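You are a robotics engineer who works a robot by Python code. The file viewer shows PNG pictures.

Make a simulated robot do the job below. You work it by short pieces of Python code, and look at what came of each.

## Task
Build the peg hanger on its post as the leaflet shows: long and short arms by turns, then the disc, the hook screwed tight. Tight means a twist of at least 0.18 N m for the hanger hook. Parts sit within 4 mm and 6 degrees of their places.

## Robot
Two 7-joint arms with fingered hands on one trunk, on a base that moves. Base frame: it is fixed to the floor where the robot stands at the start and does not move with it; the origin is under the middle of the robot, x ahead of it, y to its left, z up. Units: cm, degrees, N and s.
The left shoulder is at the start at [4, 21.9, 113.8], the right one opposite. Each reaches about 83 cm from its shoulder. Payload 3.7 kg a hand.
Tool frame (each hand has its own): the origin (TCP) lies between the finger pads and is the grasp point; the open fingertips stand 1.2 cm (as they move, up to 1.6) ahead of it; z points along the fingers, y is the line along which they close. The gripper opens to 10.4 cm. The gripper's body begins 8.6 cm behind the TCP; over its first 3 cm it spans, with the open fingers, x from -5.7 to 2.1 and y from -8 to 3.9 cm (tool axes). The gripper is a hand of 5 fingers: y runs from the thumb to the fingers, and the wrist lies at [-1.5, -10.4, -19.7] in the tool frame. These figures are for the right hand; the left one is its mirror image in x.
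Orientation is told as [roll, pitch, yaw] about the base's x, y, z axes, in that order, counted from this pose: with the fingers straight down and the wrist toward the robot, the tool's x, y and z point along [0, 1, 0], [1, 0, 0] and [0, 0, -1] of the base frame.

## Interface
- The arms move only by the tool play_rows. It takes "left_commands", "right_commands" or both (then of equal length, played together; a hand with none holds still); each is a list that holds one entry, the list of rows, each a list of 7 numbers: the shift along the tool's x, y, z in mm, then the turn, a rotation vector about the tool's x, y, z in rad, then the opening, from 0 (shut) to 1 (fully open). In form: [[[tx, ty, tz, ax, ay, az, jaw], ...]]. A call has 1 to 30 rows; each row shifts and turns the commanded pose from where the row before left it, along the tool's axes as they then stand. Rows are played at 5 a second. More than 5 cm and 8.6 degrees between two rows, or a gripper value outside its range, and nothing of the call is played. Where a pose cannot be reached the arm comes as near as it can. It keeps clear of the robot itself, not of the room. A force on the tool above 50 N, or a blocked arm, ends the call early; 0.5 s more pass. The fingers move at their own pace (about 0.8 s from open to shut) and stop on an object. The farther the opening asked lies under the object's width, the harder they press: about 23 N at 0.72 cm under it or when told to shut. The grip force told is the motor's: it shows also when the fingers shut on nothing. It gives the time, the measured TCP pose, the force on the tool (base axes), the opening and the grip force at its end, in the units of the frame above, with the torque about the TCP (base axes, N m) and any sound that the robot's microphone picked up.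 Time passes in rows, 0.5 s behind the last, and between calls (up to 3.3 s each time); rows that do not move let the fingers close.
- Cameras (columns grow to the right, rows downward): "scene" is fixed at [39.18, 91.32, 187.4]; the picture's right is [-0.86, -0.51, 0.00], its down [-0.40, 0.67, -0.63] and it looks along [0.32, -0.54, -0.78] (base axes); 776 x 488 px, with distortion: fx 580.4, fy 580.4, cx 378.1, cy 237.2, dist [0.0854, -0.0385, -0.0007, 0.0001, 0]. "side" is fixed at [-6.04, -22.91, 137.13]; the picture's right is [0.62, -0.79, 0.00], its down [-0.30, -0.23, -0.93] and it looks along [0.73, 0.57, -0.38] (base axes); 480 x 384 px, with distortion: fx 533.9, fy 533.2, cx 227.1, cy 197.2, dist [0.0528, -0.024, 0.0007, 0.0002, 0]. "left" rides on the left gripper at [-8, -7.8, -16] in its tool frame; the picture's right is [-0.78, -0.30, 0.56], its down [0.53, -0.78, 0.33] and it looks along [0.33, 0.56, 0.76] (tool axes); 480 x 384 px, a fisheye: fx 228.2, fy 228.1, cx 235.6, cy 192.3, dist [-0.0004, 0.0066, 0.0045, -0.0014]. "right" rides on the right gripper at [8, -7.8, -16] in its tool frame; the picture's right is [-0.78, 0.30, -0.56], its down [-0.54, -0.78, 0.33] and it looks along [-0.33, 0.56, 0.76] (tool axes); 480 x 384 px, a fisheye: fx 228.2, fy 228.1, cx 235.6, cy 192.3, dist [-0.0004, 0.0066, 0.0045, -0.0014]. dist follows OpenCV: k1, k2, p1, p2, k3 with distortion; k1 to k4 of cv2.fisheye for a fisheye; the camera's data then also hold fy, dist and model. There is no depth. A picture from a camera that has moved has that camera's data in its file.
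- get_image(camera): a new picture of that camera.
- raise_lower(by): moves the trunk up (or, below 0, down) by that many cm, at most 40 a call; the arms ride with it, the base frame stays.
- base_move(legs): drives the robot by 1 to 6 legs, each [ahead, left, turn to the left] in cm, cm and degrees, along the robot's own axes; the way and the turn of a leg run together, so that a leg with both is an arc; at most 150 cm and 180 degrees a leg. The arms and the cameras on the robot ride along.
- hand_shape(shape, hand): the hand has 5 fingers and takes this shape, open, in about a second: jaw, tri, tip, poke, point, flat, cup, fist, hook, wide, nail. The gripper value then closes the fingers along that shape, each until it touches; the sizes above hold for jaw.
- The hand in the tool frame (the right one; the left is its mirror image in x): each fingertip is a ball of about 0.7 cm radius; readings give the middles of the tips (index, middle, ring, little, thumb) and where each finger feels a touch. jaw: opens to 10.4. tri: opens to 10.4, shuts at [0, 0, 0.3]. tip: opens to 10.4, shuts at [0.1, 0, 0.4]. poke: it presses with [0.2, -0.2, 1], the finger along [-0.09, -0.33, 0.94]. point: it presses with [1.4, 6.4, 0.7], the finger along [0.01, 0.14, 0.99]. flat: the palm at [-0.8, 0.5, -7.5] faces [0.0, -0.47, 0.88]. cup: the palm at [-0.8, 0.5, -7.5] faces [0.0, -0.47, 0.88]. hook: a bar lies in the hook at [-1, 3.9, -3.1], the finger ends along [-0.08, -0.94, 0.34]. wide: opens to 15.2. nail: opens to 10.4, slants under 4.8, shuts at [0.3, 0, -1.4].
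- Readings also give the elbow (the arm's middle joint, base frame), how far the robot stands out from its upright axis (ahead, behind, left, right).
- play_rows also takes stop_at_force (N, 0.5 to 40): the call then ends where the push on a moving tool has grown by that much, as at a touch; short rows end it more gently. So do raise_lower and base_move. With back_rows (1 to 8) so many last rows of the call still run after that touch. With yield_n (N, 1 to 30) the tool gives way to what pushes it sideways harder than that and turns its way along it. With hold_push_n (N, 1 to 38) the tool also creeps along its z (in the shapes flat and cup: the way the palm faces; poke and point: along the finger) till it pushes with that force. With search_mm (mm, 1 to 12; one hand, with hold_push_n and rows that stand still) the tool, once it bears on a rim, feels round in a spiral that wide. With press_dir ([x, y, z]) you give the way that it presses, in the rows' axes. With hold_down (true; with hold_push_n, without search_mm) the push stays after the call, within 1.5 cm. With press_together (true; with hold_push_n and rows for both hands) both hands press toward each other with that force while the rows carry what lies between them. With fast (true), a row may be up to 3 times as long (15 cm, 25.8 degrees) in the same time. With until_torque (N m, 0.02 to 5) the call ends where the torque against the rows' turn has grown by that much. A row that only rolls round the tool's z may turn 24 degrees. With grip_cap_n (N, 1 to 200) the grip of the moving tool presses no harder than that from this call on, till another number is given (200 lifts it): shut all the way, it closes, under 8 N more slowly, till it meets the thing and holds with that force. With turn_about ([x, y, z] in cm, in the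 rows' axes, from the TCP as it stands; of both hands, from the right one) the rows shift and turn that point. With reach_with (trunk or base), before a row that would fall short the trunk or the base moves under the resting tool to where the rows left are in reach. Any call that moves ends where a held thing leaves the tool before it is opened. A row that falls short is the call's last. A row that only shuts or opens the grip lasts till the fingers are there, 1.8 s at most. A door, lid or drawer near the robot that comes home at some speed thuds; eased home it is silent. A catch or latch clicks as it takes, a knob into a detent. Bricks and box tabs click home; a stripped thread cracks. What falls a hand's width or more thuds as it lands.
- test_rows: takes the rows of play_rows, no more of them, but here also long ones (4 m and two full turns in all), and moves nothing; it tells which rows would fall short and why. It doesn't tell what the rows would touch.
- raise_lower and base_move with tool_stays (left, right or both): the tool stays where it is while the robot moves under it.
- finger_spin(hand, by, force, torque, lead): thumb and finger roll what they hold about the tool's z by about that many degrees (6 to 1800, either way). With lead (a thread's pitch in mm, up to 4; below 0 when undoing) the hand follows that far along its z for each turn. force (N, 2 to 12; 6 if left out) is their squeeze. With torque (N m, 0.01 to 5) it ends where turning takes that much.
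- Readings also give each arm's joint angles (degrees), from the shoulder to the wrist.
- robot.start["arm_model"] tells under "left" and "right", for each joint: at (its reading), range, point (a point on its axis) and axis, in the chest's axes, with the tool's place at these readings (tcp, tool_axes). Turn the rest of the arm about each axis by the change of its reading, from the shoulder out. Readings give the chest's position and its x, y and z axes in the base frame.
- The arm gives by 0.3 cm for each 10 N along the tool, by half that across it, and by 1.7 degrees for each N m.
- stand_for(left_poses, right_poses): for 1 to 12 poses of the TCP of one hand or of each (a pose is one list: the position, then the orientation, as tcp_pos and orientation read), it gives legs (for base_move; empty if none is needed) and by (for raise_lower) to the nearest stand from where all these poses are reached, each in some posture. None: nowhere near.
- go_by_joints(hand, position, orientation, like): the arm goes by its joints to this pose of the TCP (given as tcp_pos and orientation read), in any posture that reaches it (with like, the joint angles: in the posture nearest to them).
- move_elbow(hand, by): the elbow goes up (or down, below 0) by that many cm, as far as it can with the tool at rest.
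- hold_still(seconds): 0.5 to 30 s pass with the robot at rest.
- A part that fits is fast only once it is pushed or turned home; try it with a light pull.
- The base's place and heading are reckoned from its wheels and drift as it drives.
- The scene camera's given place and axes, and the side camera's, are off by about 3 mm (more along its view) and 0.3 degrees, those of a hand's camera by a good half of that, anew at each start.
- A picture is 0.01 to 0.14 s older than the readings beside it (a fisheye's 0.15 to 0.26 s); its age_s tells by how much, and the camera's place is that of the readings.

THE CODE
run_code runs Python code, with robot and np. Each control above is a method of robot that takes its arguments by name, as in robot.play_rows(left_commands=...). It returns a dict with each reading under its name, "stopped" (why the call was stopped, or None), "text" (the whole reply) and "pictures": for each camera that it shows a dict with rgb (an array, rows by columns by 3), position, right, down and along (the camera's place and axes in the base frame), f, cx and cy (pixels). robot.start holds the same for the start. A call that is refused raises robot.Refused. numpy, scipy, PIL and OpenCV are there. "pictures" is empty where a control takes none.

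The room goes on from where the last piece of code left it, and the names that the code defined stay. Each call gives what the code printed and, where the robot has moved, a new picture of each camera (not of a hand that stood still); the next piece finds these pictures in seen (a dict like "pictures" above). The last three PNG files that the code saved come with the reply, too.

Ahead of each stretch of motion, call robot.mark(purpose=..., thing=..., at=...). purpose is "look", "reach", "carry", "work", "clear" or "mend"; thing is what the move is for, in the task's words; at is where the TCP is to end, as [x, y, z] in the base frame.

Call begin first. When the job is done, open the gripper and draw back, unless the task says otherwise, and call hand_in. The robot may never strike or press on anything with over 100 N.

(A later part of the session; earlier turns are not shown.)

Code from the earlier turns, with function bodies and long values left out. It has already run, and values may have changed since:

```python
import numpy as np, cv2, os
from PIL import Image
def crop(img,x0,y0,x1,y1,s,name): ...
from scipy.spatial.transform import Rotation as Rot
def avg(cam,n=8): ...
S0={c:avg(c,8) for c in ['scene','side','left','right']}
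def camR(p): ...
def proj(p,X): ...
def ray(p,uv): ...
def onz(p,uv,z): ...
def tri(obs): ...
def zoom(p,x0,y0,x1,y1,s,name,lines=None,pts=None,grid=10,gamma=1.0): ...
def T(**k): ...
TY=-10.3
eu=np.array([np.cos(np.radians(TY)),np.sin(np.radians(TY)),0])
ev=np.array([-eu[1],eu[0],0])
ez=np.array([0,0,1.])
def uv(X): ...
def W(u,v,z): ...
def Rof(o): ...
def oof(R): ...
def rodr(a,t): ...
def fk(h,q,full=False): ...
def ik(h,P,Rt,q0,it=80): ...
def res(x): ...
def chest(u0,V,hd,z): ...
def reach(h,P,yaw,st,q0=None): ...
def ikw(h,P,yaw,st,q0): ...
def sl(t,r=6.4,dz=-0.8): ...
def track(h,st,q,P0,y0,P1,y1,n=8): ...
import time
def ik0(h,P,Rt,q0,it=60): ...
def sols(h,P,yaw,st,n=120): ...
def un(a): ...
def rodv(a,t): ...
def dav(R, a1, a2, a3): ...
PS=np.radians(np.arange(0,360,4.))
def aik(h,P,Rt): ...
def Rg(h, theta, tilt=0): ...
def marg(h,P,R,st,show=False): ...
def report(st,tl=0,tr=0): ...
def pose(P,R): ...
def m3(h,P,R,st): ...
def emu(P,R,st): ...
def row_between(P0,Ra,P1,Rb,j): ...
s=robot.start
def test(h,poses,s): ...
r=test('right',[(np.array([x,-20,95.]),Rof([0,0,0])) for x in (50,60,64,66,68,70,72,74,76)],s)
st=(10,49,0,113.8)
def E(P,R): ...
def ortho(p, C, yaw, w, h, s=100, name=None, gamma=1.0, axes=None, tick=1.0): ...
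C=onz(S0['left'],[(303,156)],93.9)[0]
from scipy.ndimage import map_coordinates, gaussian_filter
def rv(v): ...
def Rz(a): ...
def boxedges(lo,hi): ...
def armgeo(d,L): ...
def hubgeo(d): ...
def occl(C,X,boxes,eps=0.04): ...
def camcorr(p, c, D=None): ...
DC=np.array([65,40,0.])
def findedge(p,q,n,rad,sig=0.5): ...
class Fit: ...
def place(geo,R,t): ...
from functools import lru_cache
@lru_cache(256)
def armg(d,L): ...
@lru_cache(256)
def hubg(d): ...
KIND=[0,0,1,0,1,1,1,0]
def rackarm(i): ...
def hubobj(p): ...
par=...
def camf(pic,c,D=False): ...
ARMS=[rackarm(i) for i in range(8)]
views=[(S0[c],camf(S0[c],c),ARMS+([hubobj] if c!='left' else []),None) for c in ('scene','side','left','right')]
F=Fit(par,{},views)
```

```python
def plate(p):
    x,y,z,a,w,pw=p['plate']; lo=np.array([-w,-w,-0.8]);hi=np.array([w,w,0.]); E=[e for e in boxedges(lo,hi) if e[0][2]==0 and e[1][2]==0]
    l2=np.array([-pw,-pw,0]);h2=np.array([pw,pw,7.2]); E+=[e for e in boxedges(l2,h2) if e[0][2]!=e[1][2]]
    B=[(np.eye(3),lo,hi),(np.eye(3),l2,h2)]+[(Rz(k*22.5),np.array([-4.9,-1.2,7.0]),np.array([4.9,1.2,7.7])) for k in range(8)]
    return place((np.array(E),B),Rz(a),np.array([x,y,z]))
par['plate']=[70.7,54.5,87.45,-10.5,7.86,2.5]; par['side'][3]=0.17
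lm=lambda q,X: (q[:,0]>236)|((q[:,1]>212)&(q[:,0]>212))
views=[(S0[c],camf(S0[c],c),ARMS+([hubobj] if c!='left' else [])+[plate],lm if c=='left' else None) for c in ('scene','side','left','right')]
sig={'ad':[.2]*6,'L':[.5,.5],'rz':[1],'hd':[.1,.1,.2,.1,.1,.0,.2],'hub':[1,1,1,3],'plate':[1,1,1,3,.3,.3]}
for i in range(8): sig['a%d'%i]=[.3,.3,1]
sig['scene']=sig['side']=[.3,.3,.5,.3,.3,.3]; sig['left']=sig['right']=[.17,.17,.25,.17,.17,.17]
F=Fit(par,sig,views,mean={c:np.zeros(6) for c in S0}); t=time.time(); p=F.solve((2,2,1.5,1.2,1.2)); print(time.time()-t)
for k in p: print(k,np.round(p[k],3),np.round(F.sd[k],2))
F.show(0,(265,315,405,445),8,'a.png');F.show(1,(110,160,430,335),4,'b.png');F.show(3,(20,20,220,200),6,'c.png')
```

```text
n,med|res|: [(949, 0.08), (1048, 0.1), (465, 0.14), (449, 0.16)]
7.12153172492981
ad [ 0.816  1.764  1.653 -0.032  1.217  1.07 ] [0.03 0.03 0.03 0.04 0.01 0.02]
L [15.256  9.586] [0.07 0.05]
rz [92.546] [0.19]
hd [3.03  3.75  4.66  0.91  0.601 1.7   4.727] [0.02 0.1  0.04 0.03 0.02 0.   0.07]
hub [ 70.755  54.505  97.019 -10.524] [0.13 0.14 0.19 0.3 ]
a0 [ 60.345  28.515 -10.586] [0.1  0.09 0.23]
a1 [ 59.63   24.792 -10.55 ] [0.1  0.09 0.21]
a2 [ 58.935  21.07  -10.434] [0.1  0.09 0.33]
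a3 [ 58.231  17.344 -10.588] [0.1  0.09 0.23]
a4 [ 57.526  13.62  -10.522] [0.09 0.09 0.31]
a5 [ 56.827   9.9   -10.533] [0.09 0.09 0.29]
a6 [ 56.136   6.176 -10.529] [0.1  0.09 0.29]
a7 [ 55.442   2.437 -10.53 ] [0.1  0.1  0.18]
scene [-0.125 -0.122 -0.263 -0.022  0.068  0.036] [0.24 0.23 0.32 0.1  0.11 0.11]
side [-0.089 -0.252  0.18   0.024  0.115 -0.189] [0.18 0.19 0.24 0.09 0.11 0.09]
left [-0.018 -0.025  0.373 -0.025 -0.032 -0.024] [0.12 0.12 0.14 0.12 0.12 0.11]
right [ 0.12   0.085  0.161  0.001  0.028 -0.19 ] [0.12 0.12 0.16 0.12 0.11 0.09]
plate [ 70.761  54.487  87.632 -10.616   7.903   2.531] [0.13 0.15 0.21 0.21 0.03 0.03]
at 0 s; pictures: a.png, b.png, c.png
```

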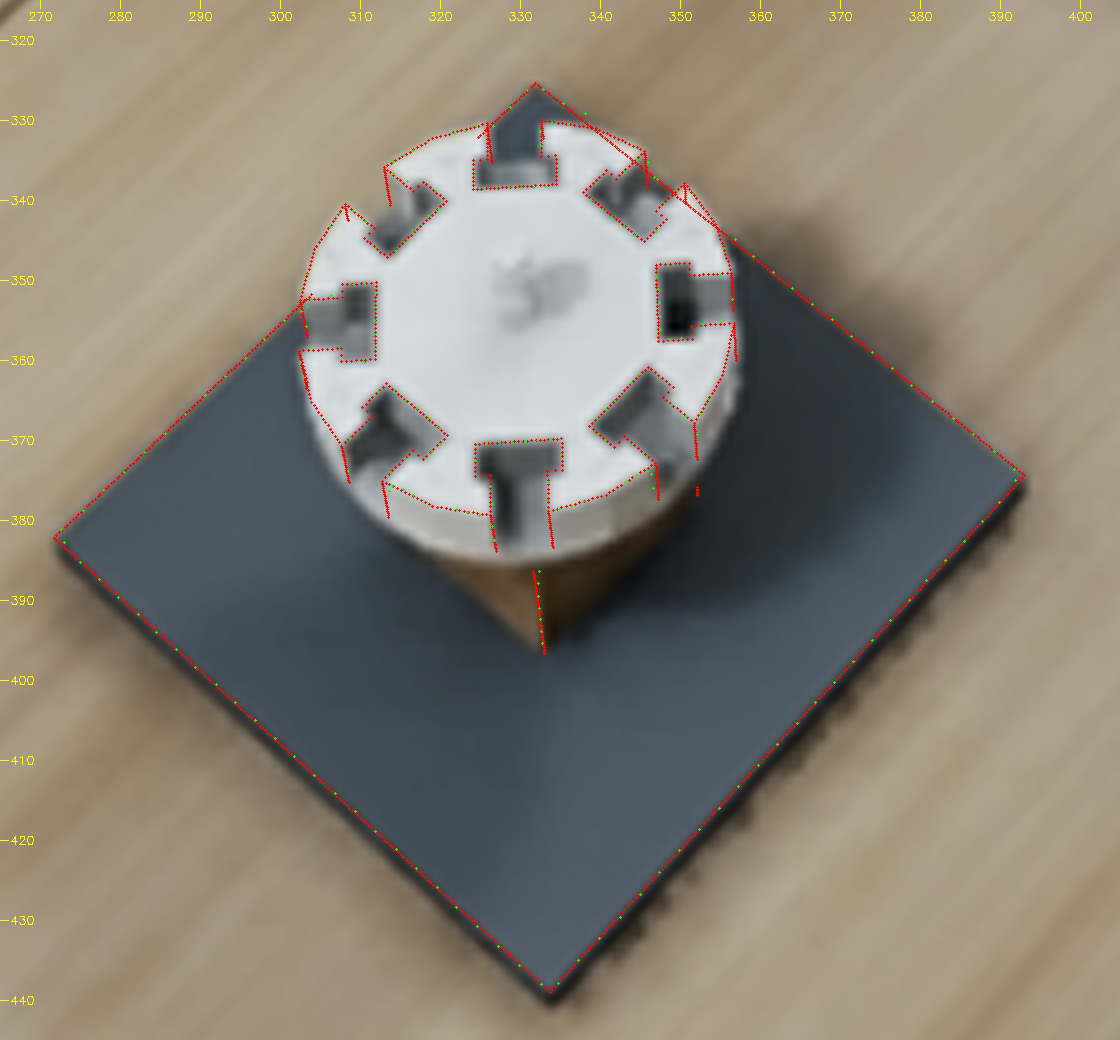

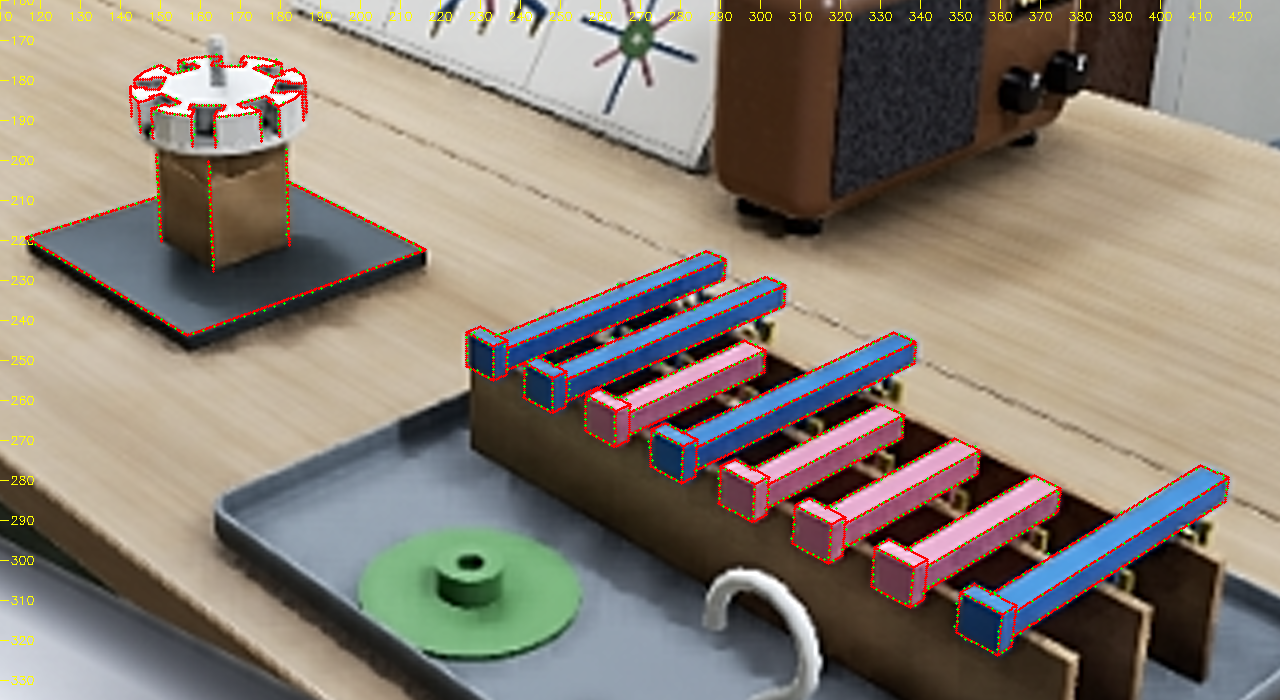

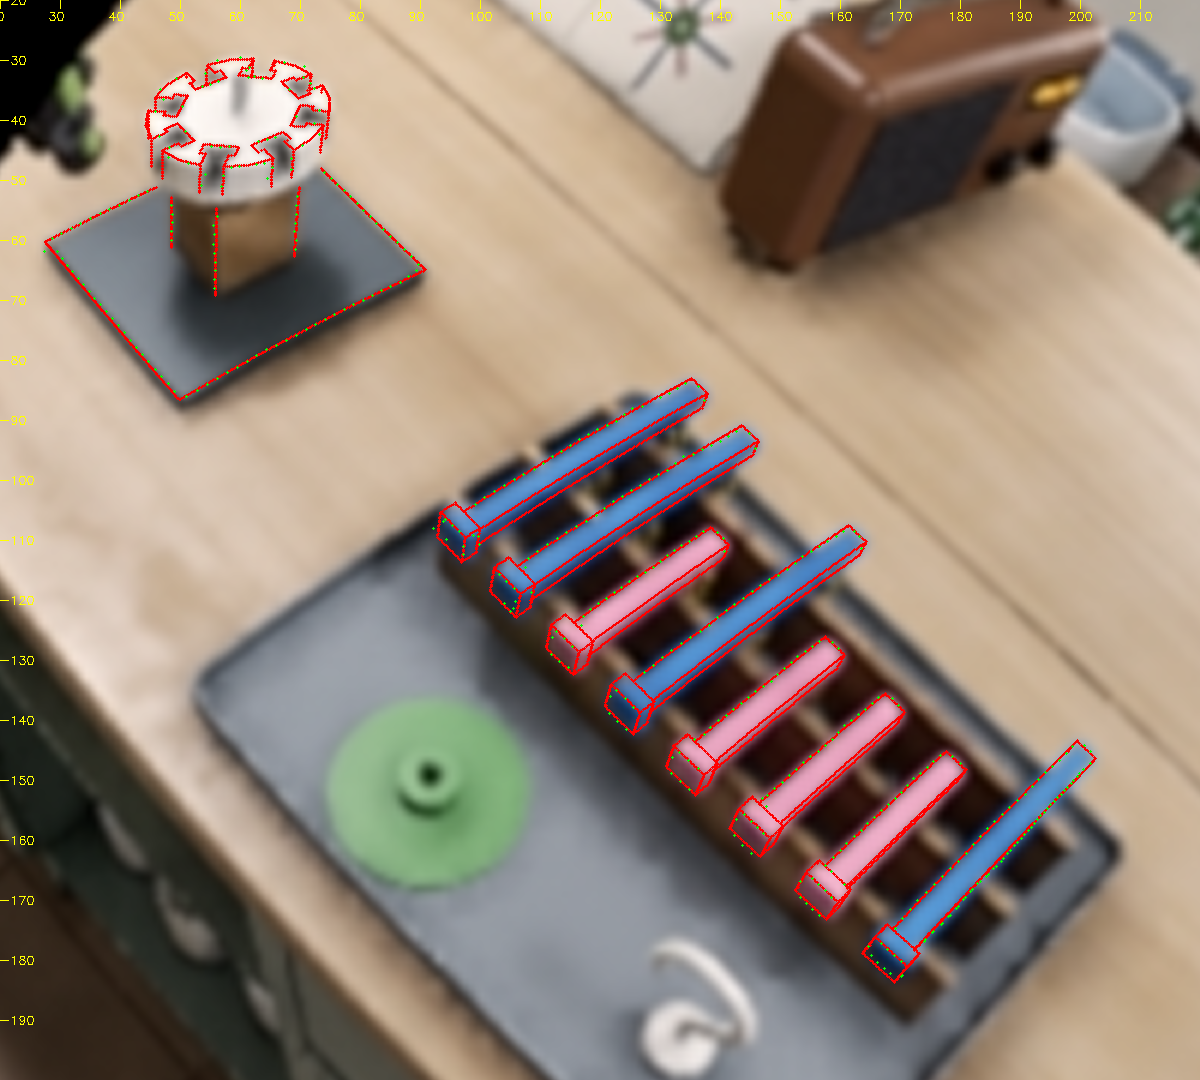

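```python
P0=F.par; F0=F
TY=-10.55; eu=np.array([np.cos(np.radians(TY)),np.sin(np.radians(TY)),0]); ev=np.array([-eu[1],eu[0],0])
CS={c:camcorr(S0[c],P0[c]) for c in S0}
def T(**k): 
    X,e=tri([(CS[c],q) for c,q in k.items()]); print(np.round(X,2),np.round(uv(X),2),[tuple(x.tolist()) for x in e]); return X
T(scene=(461,467),left=(360,255))
for z in (0,10): print([np.round(uv(x),1) for x in onz(CS['left'],[(360,255),(322,266),(272,281)],z)])
print('walls'); 
for a,b in (((431.6,289.5),(378,324)),((413.5,276),(397,311.5)),((394.8,263.5),(415,301))):
    print(np.round(uv(onz(CS['scene'],[a],92.55)[0]),2),np.round(uv(onz(CS['side'],[b],92.55)[0]),2))
print('arm0',uv(np.r_[P0['a0'][:2],0]),'hub',uv(P0['hub'][:3]))
print('peg tips'); 
for q in ((392.3,265.5),(425.5,233),(466,196)):
    d=ray(CS['scene'],[q])[0]; c=CS['scene']['position']
    for v in (39.08,39.08-3*3.79,39.08-7*3.79):
        X=c+d*(v-c@ev)/(d@ev); print(np.round(uv(X),1),end=' ')
    print()
print('radio');T(scene=(303,200),side=(316,159))
print('leaflet');T(scene=(265,269),side=(283,201)); T(scene=(84,412),side=(183,162))
zoom(S0['left'],0,0,480,384,2,'a.png',grid=40)
```

```text
[47.3  29.73  9.88] [41.06 37.89  9.88] [(-0.49, -0.43), (0.1, 0.33)]
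[array([42.2, 38.2,  0. ]), array([43.3, 61. ,  0. ]), array([42.7, 93.8,  0. ])]
[array([41.2, 37.9, 10. ]), array([42.2, 58.9, 10. ]), array([41.7, 89.3, 10. ])]
walls
[56.12 41.78 92.55] [55.95  9.93 92.55]
[60.84 41.6  92.55] [60.66  9.9  92.55]
[65.66 41.68 92.55] [65.13  9.69 92.55]
arm0 [54.10386777 39.08140904  0.        ] hub [59.57899494 66.53824355 97.01873555]
peg tips
[68.4 39.1 86.8] [77.5 27.7 67. ] [89.7 12.5 40.6] 
[ 60.7  39.1 103.9] [68.3 27.7 87.5] [78.5 12.6 65.6] 
[ 53.6  39.1 118.9] [ 59.8  27.7 105.5] [68.1 12.5 87.5] 
radio
[ 92.96  30.32 101.37] [ 85.83  46.82 101.37] [(0.0, 0.01), (0.01, -0.01)]
leaflet
[97.12 40.79 87.37] [88.01 57.89 87.37] [(-0.12, -0.42), (-0.3, 0.24)]
[105.5   81.42  86.78] [88.8  99.36 86.78] [(-0.08, -0.27), (-0.14, 0.09)]
at 0 s; pictures: a.png
```

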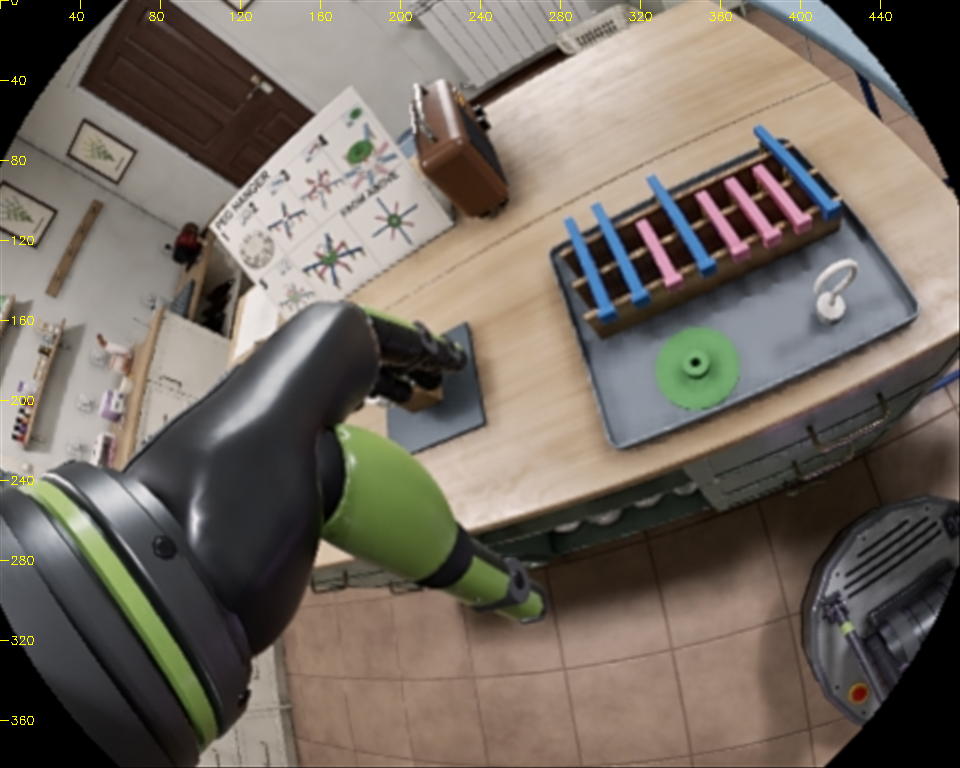

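```python
def brief(r,hs=('left','right')):
    print('stopped:',r['stopped'],'t',r.get('clock'),'base',r.get('robot x, y, heading'),'chest',r.get('chest position'))
    for h in hs:
        if h+'_tcp_pos' in r: print(h,r[h+'_tcp_pos'],r[h+'_orientation'],'F',r[h+'_contact_force'],'M',r[h+'_ft_torque'],'w',r[h+'_grip_width'],'g',r[h+'_grasp_force'],'q',r[h+'_joint angles'])
tgt=W(9.5,48.5,0)-np.array([-0.17,-0.15,0])
robot.mark(purpose='reach',thing='long arms in the rack and the hub on its post',at=[float(x) for x in W(9.5+36.2,48.5-1.9,126.2)])
r=robot.base_move(legs=[[0,0,TY+0.1],[float(tgt@eu),float(tgt@ev),0]]); print(r['text']); LAST=r
```

```text
clock: 3.8
left_tcp_pos: [67.16, 74.0, 116.56]
left_orientation: [-0.2, 0.0, -10.9]
left_contact_force: [0.3, 0.1, -0.1]
left_ft_torque: [0.0, -0.01, 0.04]
left_grip_width: 10.35
left_grasp_force: 0.1
left_shape: jaw
left_fingertips: [[-0.62, 5.74, 0.34], [1.07, 5.85, 0.44], [2.8, 5.95, 0.01], [4.34, 5.73, -1.92], [-0.03, -5.87, 0.17]]
left_joint angles: [-4.3, 114.7, 32.2, 109.0, 104.0, -73.3, 31.9]
left_elbow: [35.19, 94.84, 127.59]
right_tcp_pos: [53.94, 37.97, 126.06]
right_orientation: [0.0, 0.1, -11.1]
right_contact_force: [0.1, 0.3, 0.1]
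right_ft_torque: [-0.01, -0.02, -0.01]
right_grip_width: 10.38
right_grasp_force: 0.1
right_shape: jaw
right_fingertips: [[0.57, 5.74, 0.31], [-1.11, 5.88, 0.38], [-2.79, 5.86, 0.06], [-4.3, 5.71, -1.95], [-0.01, -5.8, 0.21]]
right_joint angles: [150.4, 21.9, -95.1, 99.1, -67.9, 90.3, -103.6]
right_elbow: [31.78, 11.7, 140.11]
trunk travel left (down, up): [-37.5, 9.6]
robot x, y, heading: [19.05, 46.96, -11.0]
stands out: [49.6, 36.0, 58.4, 37.4]
chest position: [19.18, 47.15, 113.77]
chest axes: [[0.9815, -0.1916, -0.0008], [0.1916, 0.9815, -0.0036], [0.0015, 0.0034, 1.0]]
at 4 s; pictures: scene, right, left, side
```

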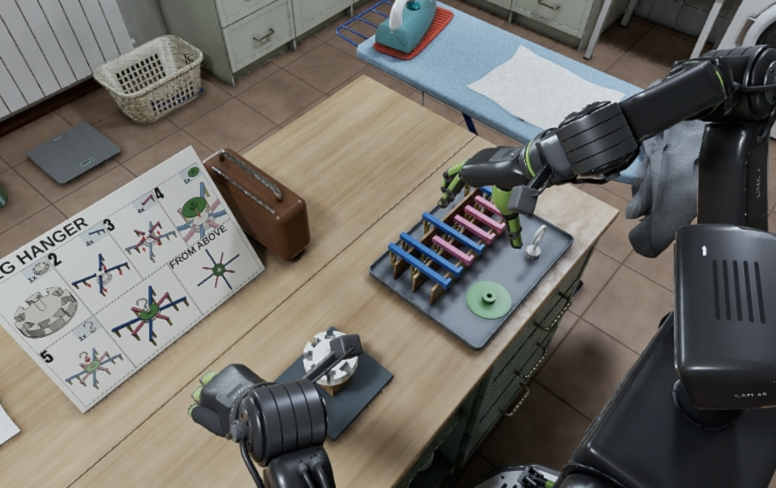

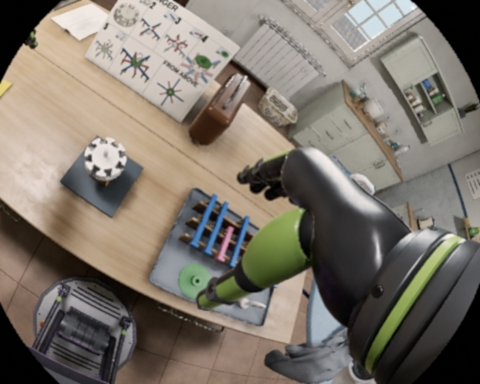

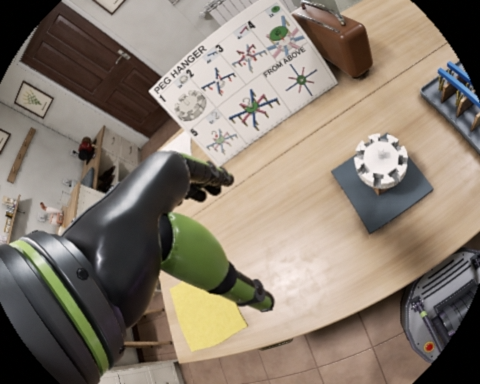

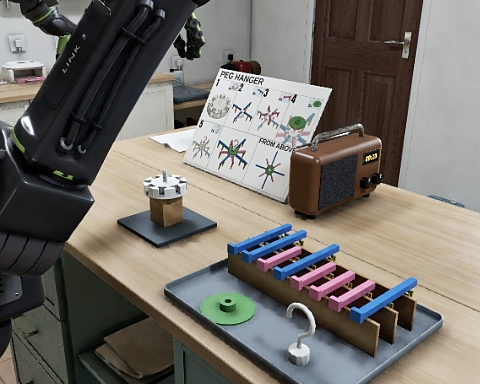

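```python
S1={c:avg(c,8) for c in ['left','right']}
def polymask(polys):
    m=np.ones((488,776),np.uint8)
    for P_ in polys: cv2.fillPoly(m,[np.array(P_,np.int32)],0)
    return lambda q,X: m[np.clip(q[:,1].astype(int),0,487),np.clip(q[:,0].astype(int),0,775)]>0
mR=polymask([[(190,300),(232,265),(250,230),(285,205),(230,185),(235,165),(300,140),(480,200),(480,384),(300,384),(290,290),(200,315)]])
mL=polymask([[(0,220),(170,145),(240,165),(240,190),(215,205),(280,300),(265,318),(100,384),(0,384)]])
par=dict(P0); par['D']=np.zeros(3)
def nom(p): return p
v1=[(S1['left'],camf(S1['left'],'left',True),ARMS+[hubobj,plate],mL),(S1['right'],camf(S1['right'],'right',True),ARMS+[hubobj,plate],mR)]
F=Fit(par,{'D':[2,2,2]},v1)
F.show(0,(320,50,480,240),6,'a.png');F.show(1,(50,125,280,290),5,'b.png')
```

```text
at 4 s; pictures: a.png, b.png
```

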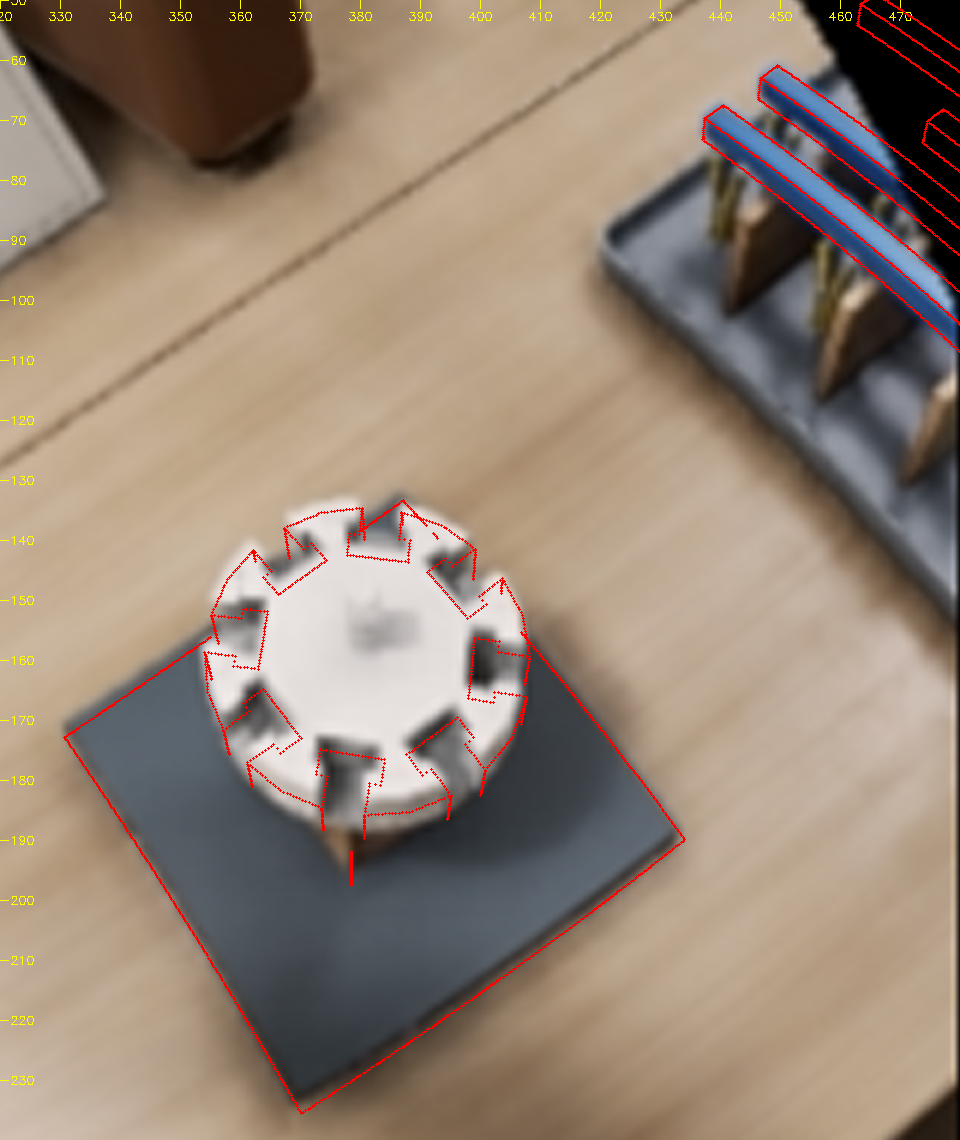

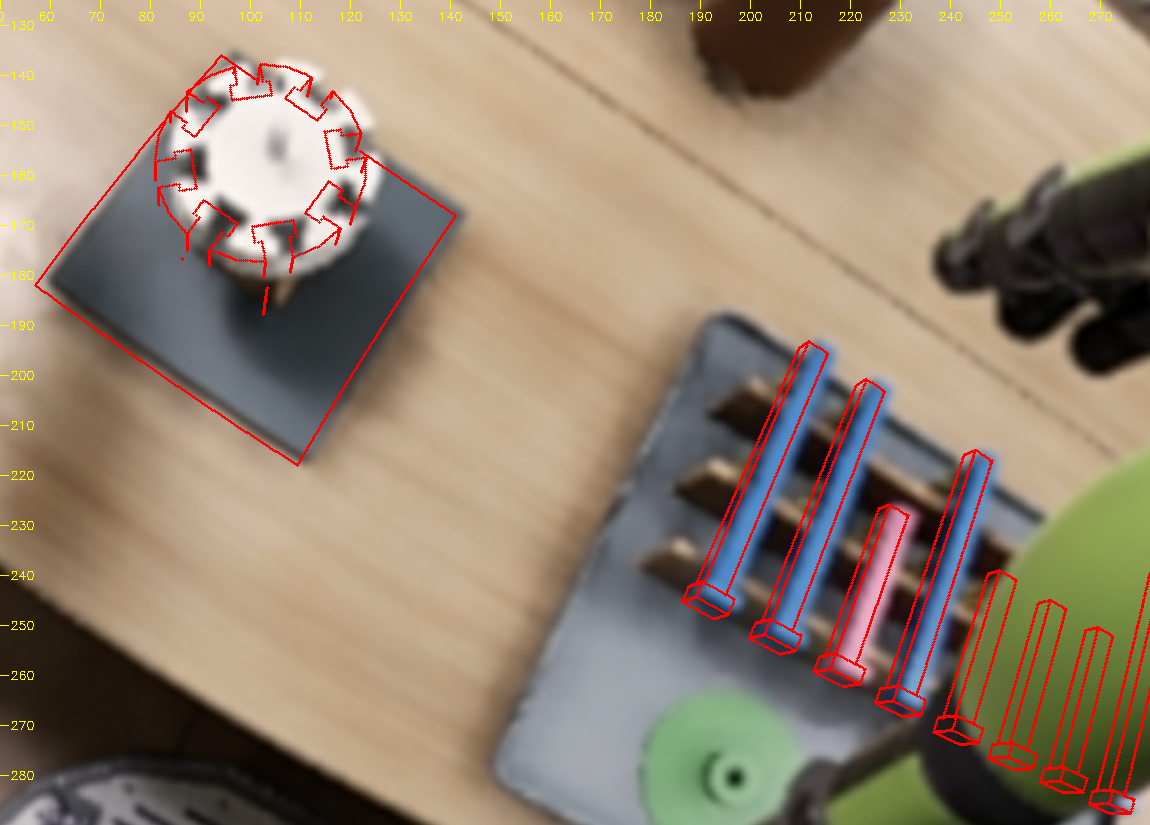

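```python
mL=polymask([[(0,220),(170,145),(240,165),(240,190),(215,205),(280,300),(265,318),(100,384),(0,384)],[(440,0),(480,0),(480,108),(452,60)]])
v1=[(S1['left'],camf(S1['left'],'left',True),ARMS[:1]+[hubobj,plate],mL),(S1['right'],camf(S1['right'],'right',True),ARMS[:4]+[hubobj,plate],mR)]
par['D']=np.array([-0.1,0.3,0.]); F=Fit(par,{'D':[2,2,2]},v1); p=F.solve((3,2.5,2,1.5)); print(p['D'])
sig['D']=[2,2,2]; MEAN={c:np.zeros(6) for c in S0}
VIEWS=list(F0.views)+v1
F=Fit(p,sig,VIEWS,mean=MEAN); p=F.solve((2,1.5,1.2,1.2))
for k in p: print(k,np.round(p[k],3),np.round(F.sd[k],2))
PW=F.par
F.show(4,(320,50,480,240),6,'a.png');F.show(5,(50,125,280,290),5,'b.png')
```

```text
n,med|res|: [(278, 0.33), (308, 0.68)]
[-0.30942028  0.24643485  0.23078622]
n,med|res|: [(952, 0.09), (1048, 0.09), (443, 0.16), (445, 0.19), (270, 0.19), (305, 0.24)]
ad [ 0.803  1.763  1.656 -0.034  1.222  1.068] [0.03 0.03 0.03 0.04 0.01 0.02]
L [15.262  9.584] [0.06 0.05]
rz [92.573] [0.19]
hd [3.04  3.75  4.666 0.896 0.601 1.7   4.73 ] [0.02 0.1  0.04 0.02 0.02 0.   0.06]
hub [ 70.727  54.515  97.009 -10.493] [0.13 0.14 0.18 0.23]
a0 [ 60.293  28.505 -10.492] [0.1  0.09 0.22]
a1 [ 59.576  24.777 -10.482] [0.1  0.09 0.21]
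a2 [ 58.88   21.05  -10.393] [0.1  0.09 0.32]
a3 [ 58.187  17.34  -10.598] [0.1  0.09 0.23]
a4 [ 57.483  13.608 -10.502] [0.09 0.09 0.31]
a5 [ 56.792   9.886 -10.517] [0.09 0.09 0.3 ]
a6 [ 56.098   6.161 -10.505] [0.1  0.09 0.29]
a7 [ 55.411   2.416 -10.452] [0.1  0.09 0.18]
scene [-0.018 -0.236 -0.465 -0.075  0.025  0.021] [0.23 0.21 0.3  0.1  0.11 0.1 ]
side [-0.116 -0.265  0.1    0.018  0.112 -0.236] [0.18 0.19 0.23 0.08 0.11 0.09]
left [-0.106 -0.083  0.334 -0.144  0.102 -0.094] [0.11 0.11 0.14 0.11 0.1  0.1 ]
right [-0.029  0.163  0.161 -0.037  0.031 -0.041] [0.12 0.11 0.14 0.1  0.1  0.08]
plate [ 70.733  54.515  87.616 -10.473   7.935   2.529] [0.13 0.14 0.2  0.19 0.03 0.03]
D [-0.271  0.247  0.471] [0.09 0.12 0.12]
at 4 s; pictures: a.png, b.png
```

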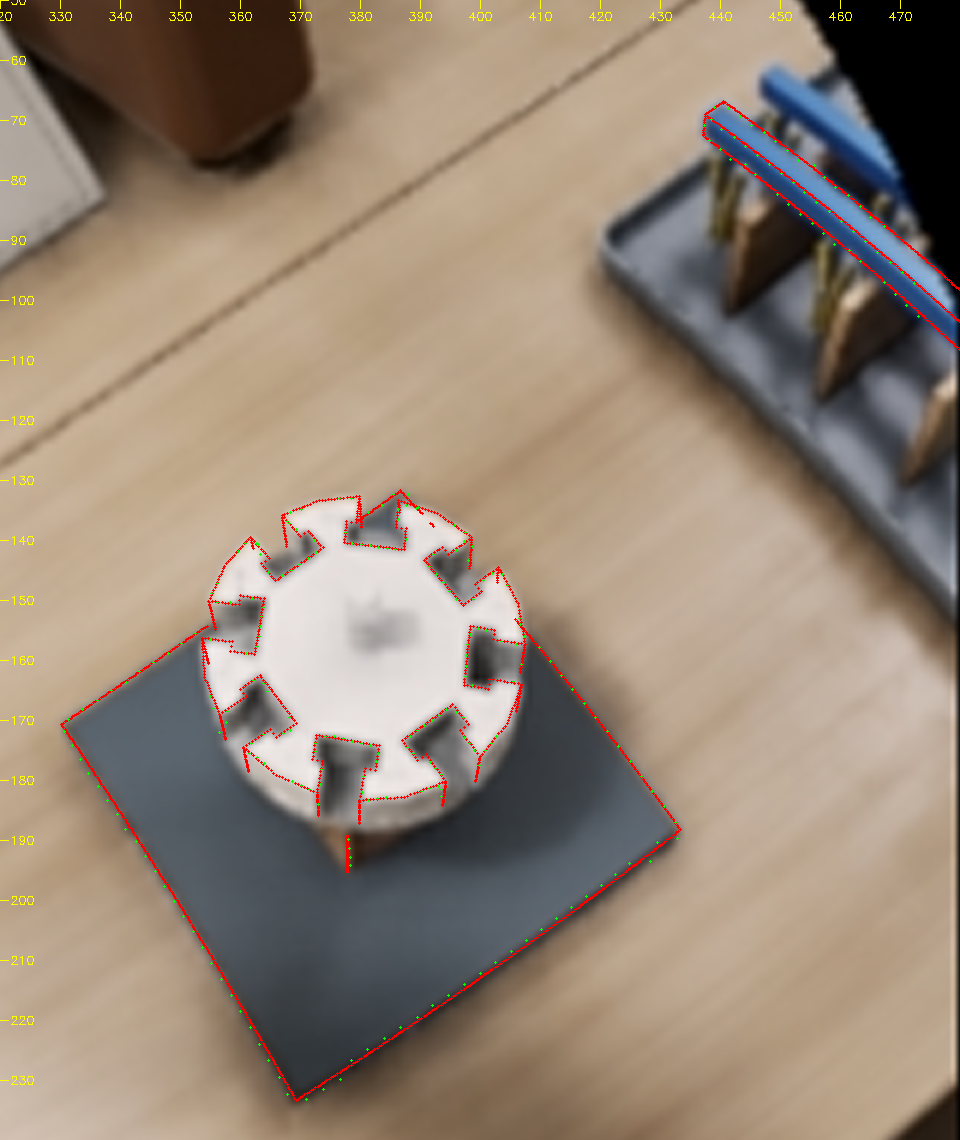

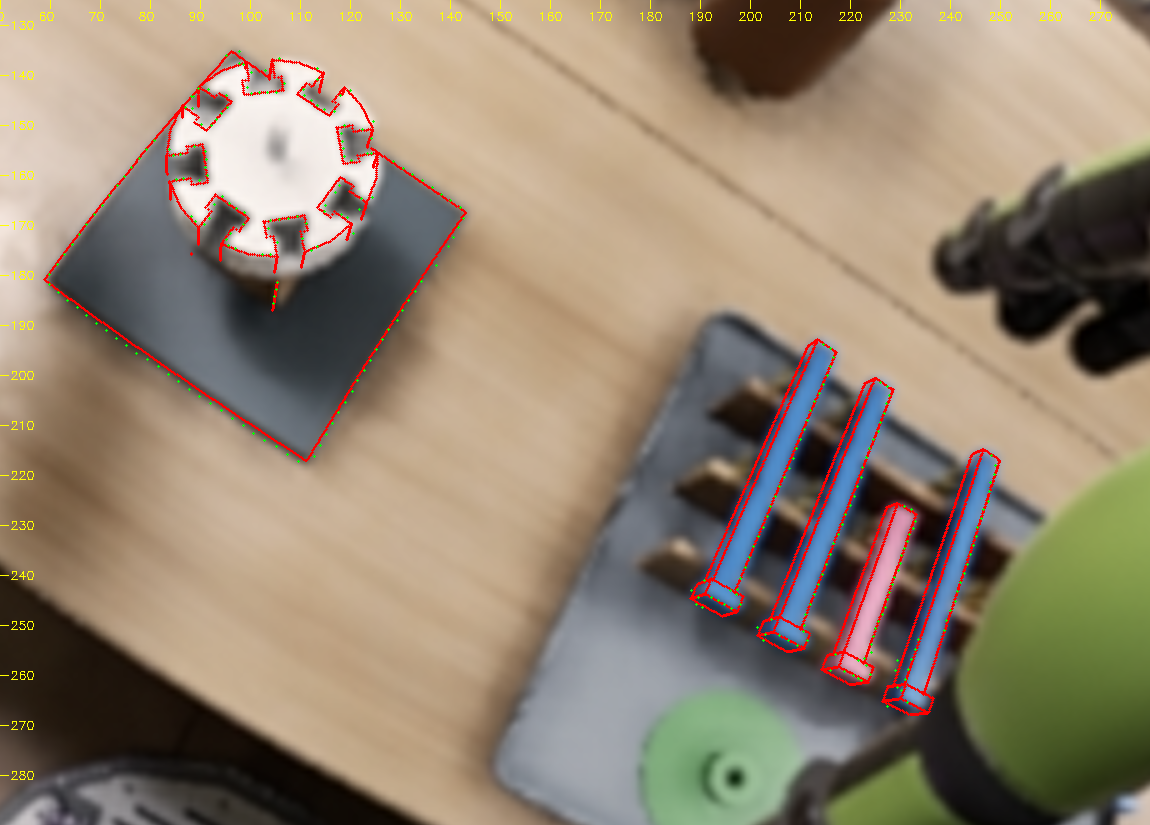

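```python
def w2r(P,R=None,p=None):
    D=(p or PW)['D']; Rd=Rz(D[2]); Pr=Rd.T@(np.array(P)-DC-np.array([D[0],D[1],0]))+DC
    return Pr if R is None else (Pr,Rd.T@R)
def r2w(P,R=None,p=None):
    D=(p or PW)['D']; Rd=Rz(D[2]); Pw=Rd@(np.array(P)-DC)+DC+np.array([D[0],D[1],0])
    return Pw if R is None else (Pw,Rd@R)
def cur(h,r=None):
    r=r or LAST; return np.array(r[h+'_tcp_pos']),Rof(r[h+'_orientation'])
def mix(a,b,t): return (a[0]+(b[0]-a[0])*t, a[1]@Rot.from_rotvec(Rot.from_matrix(a[1].T@b[1]).as_rotvec()*t).as_matrix(), a[2]+(b[2]-a[2])*t)
def dense(wp,rad=3.0):
    out=[wp[0]]; prev=wp[0]
    for i in range(1,len(wp)):
        if i<len(wp)-1:
            rd=wp[i][3] if len(wp[i])>3 else rad
            l0=np.linalg.norm(wp[i][0]-wp[i-1][0])+1e-6; l1=np.linalg.norm(wp[i+1][0]-wp[i][0])+1e-6
            a=mix(wp[i],wp[i-1],min(0.5,rd/l0)); b=mix(wp[i],wp[i+1],min(0.5,rd/l1))
            out+=[mix(prev,a,t) for t in np.linspace(0,1,25)[1:]]
            out+=[mix(mix(a,wp[i],t),mix(wp[i],b,t),t) for t in np.linspace(0,1,15)[1:]]; prev=b
        else: out+=[mix(prev,wp[i],t) for t in np.linspace(0,1,25)[1:]]
    return out
def ang(A,B): return np.degrees(np.linalg.norm(Rot.from_matrix(A.T@B).as_rotvec()))
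def timed(wp,v=4.0,w=8.2,ramp=3.0,n=None,rad=3.0):
    Dn=dense(wp,rad); ds=[max(np.linalg.norm(b[0]-a[0])/v,ang(a[1],b[1])/w,abs(b[2]-a[2])/0.25,1e-6) for a,b in zip(Dn,Dn[1:])]
    S=np.r_[0,np.cumsum(ds)]; L=S[-1]
    N=max(int(np.ceil(L+ramp)) if L>ramp else int(np.ceil(2*np.sqrt(L*ramp))),1); N=max(N,n or 0)
    t=(np.arange(N)+0.5); vel=np.minimum(1,np.minimum(t,N-t)/ramp); s=np.cumsum(vel)/vel.sum()*L; out=[wp[0]]
    for x in s:
        i=min(np.searchsorted(S,x,'right')-1,len(ds)-1); out.append(mix(Dn[i],Dn[i+1],min(1,(x-S[i])/ds[i])))
    return out
def torows(ps): return [row_between(a[0],a[1],b[0],b[1],float(np.clip(b[2],0,1))) for a,b in zip(ps,ps[1:])]
def chestnow(): return np.array(LAST['chest position']),np.array(LAST['chest axes']).T
def fkw(h,q):
    c,Rc=chestnow(); P,R,pts,_=fk(h,q,True); return c+Rc@P,Rc@R,c+pts@Rc.T
print(np.round(fkw('right',LAST['right_joint angles'])[0],2),LAST['right_tcp_pos'])
def chestnow(): 
    A=np.array(LAST['chest axes']); return np.array(LAST['chest position']),A.T
print(np.round(fkw('left',LAST['left_joint angles'])[0],2),LAST['left_tcp_pos'])
def branch(h,P,R,b=3):
    c,Rc=chestnow(); Q,m,d=aik(h,Rc.T@(P-c),Rc.T@R); return Q[b],m[b]
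G=3.5
def pickpose(h,i,tilt=0,dz=0,g=G):
    a=PW['a%d'%i]; d=np.array([np.cos(np.radians(TY)),np.sin(np.radians(TY)),0]); R=Rg(h,TY,tilt)
    P=np.array([a[0],a[1],PW['rz'][0]+0.53])+g*d-0.35*R[:,2]+dz*ez
    return w2r(P,R)
P,R=pickpose('right',7,0,8); Q,m=branch('right',P,R)
for k in range(0,40,4): print(np.degrees(PS[k]).round(),np.round(Q[k]),round(m[k]))
q0=np.array(LAST['right_joint angles']); q1=Q[20]
for t in np.linspace(0,1,11):
    Pp,Rp,pts=fkw('right',q0+(q1-q0)*t); print(np.round(uv(Pp),1),np.round(uv(pts[5]),1),np.round(uv(pts[3]),1))
```

```text
[ 53.84  37.85 126.25] [53.94, 37.97, 126.06]
[ 67.04  73.87 116.8 ] [67.16, 74.0, 116.56]
0.0 [  62.   26.   14.   70.   55. -140.  -77.] -25
16.0 [  60.   35.    1.   70.   73. -132.  -71.] -17
32.0 [  62.   44.  -13.   70.   87. -122.  -69.] -7
48.0 [  66.   52.  -31.   70.   99. -113.  -70.] 2
64.0 [  77.   59.  -52.   70.  112. -104.  -72.] 11
80.0 [ 93.  62. -80.  70. 124. -96. -77.] 19
96.0 [ 111.   61. -109.   70.  136.  -88.  -83.] 27
112.0 [ 126.   57. -135.   70.  150.  -83.  -91.] 12
128.0 [ 134.   49. -155.   70.  164.  -79.  -99.] -8
144.0 [ 137.   41. -171.   70.  179.  -78. -109.] -24
[ 46.   47.1 126.3] [ 35.6  45.6 146. ] [ 28.9  17.7 140. ]
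[ 42.9  54.3 127.7] [ 39.5  42.4 146.3] [ 31.   15.6 137.8]
[ 42.2  58.5 135.5] [ 43.5  38.7 145.8] [ 32.6  13.5 135.3]
[ 46.9  57.  145.9] [ 47.3  34.7 144.6] [ 33.9  11.6 132.6]
[ 56.8  49.4 153. ] [ 50.9  30.4 142.7] [ 34.6   9.7 129.9]
[ 68.6  37.7 152.4] [ 54.   25.9 140.1] [ 35.    7.9 127. ]
[ 77.6  25.5 143.4] [ 56.6  21.2 136.9] [ 34.8   6.1 124.3]
[ 80.4  16.3 129.2] [ 58.4  16.4 133.3] [ 34.3   4.5 121.6]
[ 76.5  11.8 114.8] [ 59.5  11.6 129.3] [ 33.3   3.1 119.2]
[ 67.8  11.4 105. ] [ 59.6   6.7 125.2] [ 31.9   1.7 117. ]
[ 57.5  12.3 101.5] [ 58.9   1.9 121.2] [ 30.3   0.5 115.1]
at 4 s; pictures: none, as the robot has not moved
```

```python
def L3(x): return [round(float(a),2) for a in x]
P,R=pickpose('right',7,0,7)
robot.mark(purpose='reach',thing='long arm (first)',at=L3(pickpose('right',7)[0]))
r=robot.hand_shape(shape='tri',hand='right'); LAST=r; print(r['right_fingertips'],r['right_grip_width'])
try:
    r=robot.go_by_joints(hand='right',position=L3(P),orientation=L3(oof(R)),like=L3(Q[19])); LAST=r; print(r['text'])
except robot.Refused as e: print('refused',e)
```

```text
[[0.82, 5.87, 0.37], [-0.89, 5.83, 0.44], [-2.59, -0.66, -5.39], [-3.66, -0.93, -5.67], [0.03, -6.04, 0.11]] 10.21
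clock: 10.6
left_tcp_pos: [67.17, 73.79, 116.73]
left_orientation: [-0.1, 0.0, -10.9]
left_contact_force: [0.4, 0.1, 0.1]
left_ft_torque: [0.03, -0.01, 0.0]
left_grip_width: 10.35
left_grasp_force: 0.0
left_shape: jaw
left_fingertips: [[-0.62, 5.74, 0.34], [1.07, 5.85, 0.44], [2.8, 5.95, 0.01], [4.34, 5.73, -1.92], [-0.03, -5.87, 0.17]]
left_joint angles: [-4.1, 114.3, 32.1, 108.7, 104.0, -73.6, 31.4]
left_elbow: [35.1, 94.94, 127.63]
right_tcp_pos: [58.74, 1.62, 100.33]
right_orientation: [0.2, 0.3, 79.0]
right_contact_force: [0.0, 1.4, -0.2]
right_ft_torque: [0.01, 0.01, -0.02]
right_grip_width: 10.21
right_grasp_force: 0.1
right_shape: tri
right_fingertips: [[0.82, 5.87, 0.37], [-0.89, 5.83, 0.44], [-2.47, -0.74, -5.54], [-3.58, -0.8, -6.19], [0.03, -6.04, 0.11]]
right_joint angles: [85.1, 61.5, -69.0, 70.9, 118.9, -97.5, -74.8]
right_elbow: [29.91, -5.4, 113.02]
trunk travel left (down, up): [-37.5, 9.6]
robot x, y, heading: [18.68, 46.68, -11.1]
stands out: [53.9, 36.0, 58.0, 55.7]
chest position: [19.13, 46.66, 113.52]
chest axes: [[0.9815, -0.1917, -0.0013], [0.1917, 0.9815, 0.0001], [0.0012, -0.0003, 1.0]]
at 11 s; pictures: scene, right, side
```

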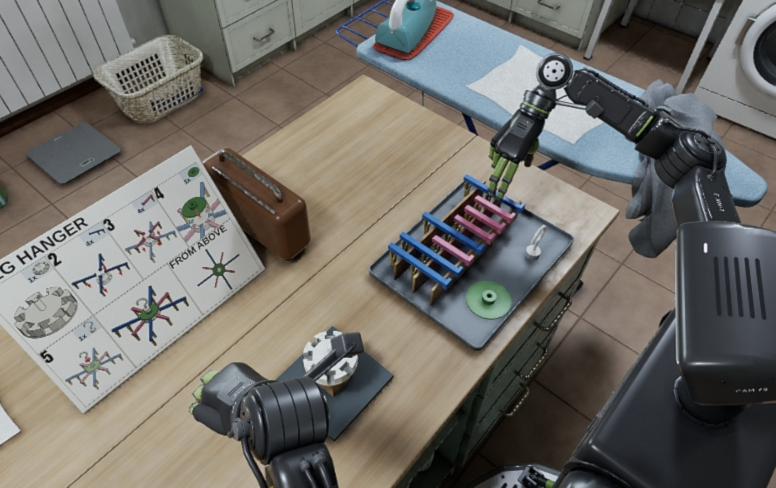

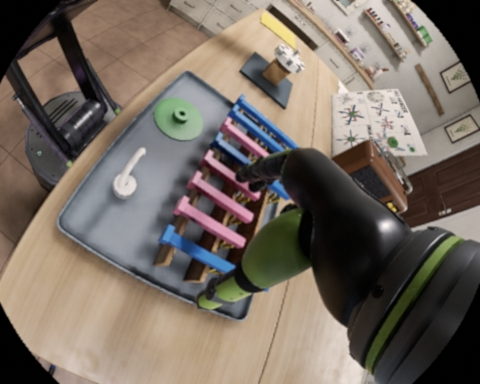

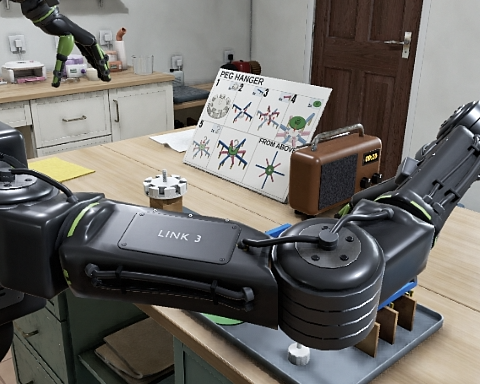

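```python
S2=avg('right',8)
def camv(pic,c,vk):
    def f(p):
        q=camcorr(pic,p[c],p['D']); d=p[vk]; Rr=rv(d[3:]); q['position']=q['position']+d[:3]; R=camR(q)@Rr.T; q['right'],q['down'],q['along']=R; return q
    return f
par=dict(PW); par['v2']=np.zeros(6)
v2=(S2,camv(S2,'right','v2'),ARMS+[hubobj,plate],mR)
F=Fit(par,{'v2':[.5,.5,.5,.3,.3,.3]},[v2]); F.show(0,(140,85,300,295),5,'a.png'); p=F.solve((3,2.5,2,1.5)); print(p['v2'],F.sd['v2']); F.show(0,(140,85,300,295),5,'b.png')
```

```text
n,med|res|: [(632, 0.15)]
[ 0.31101666  0.46435899  0.04977709 -0.12968604 -0.2361289  -0.10988039] [0.06077059 0.02589497 0.05962297 0.07705498 0.13856166 0.04439107]
at 11 s; pictures: a.png, b.png
```

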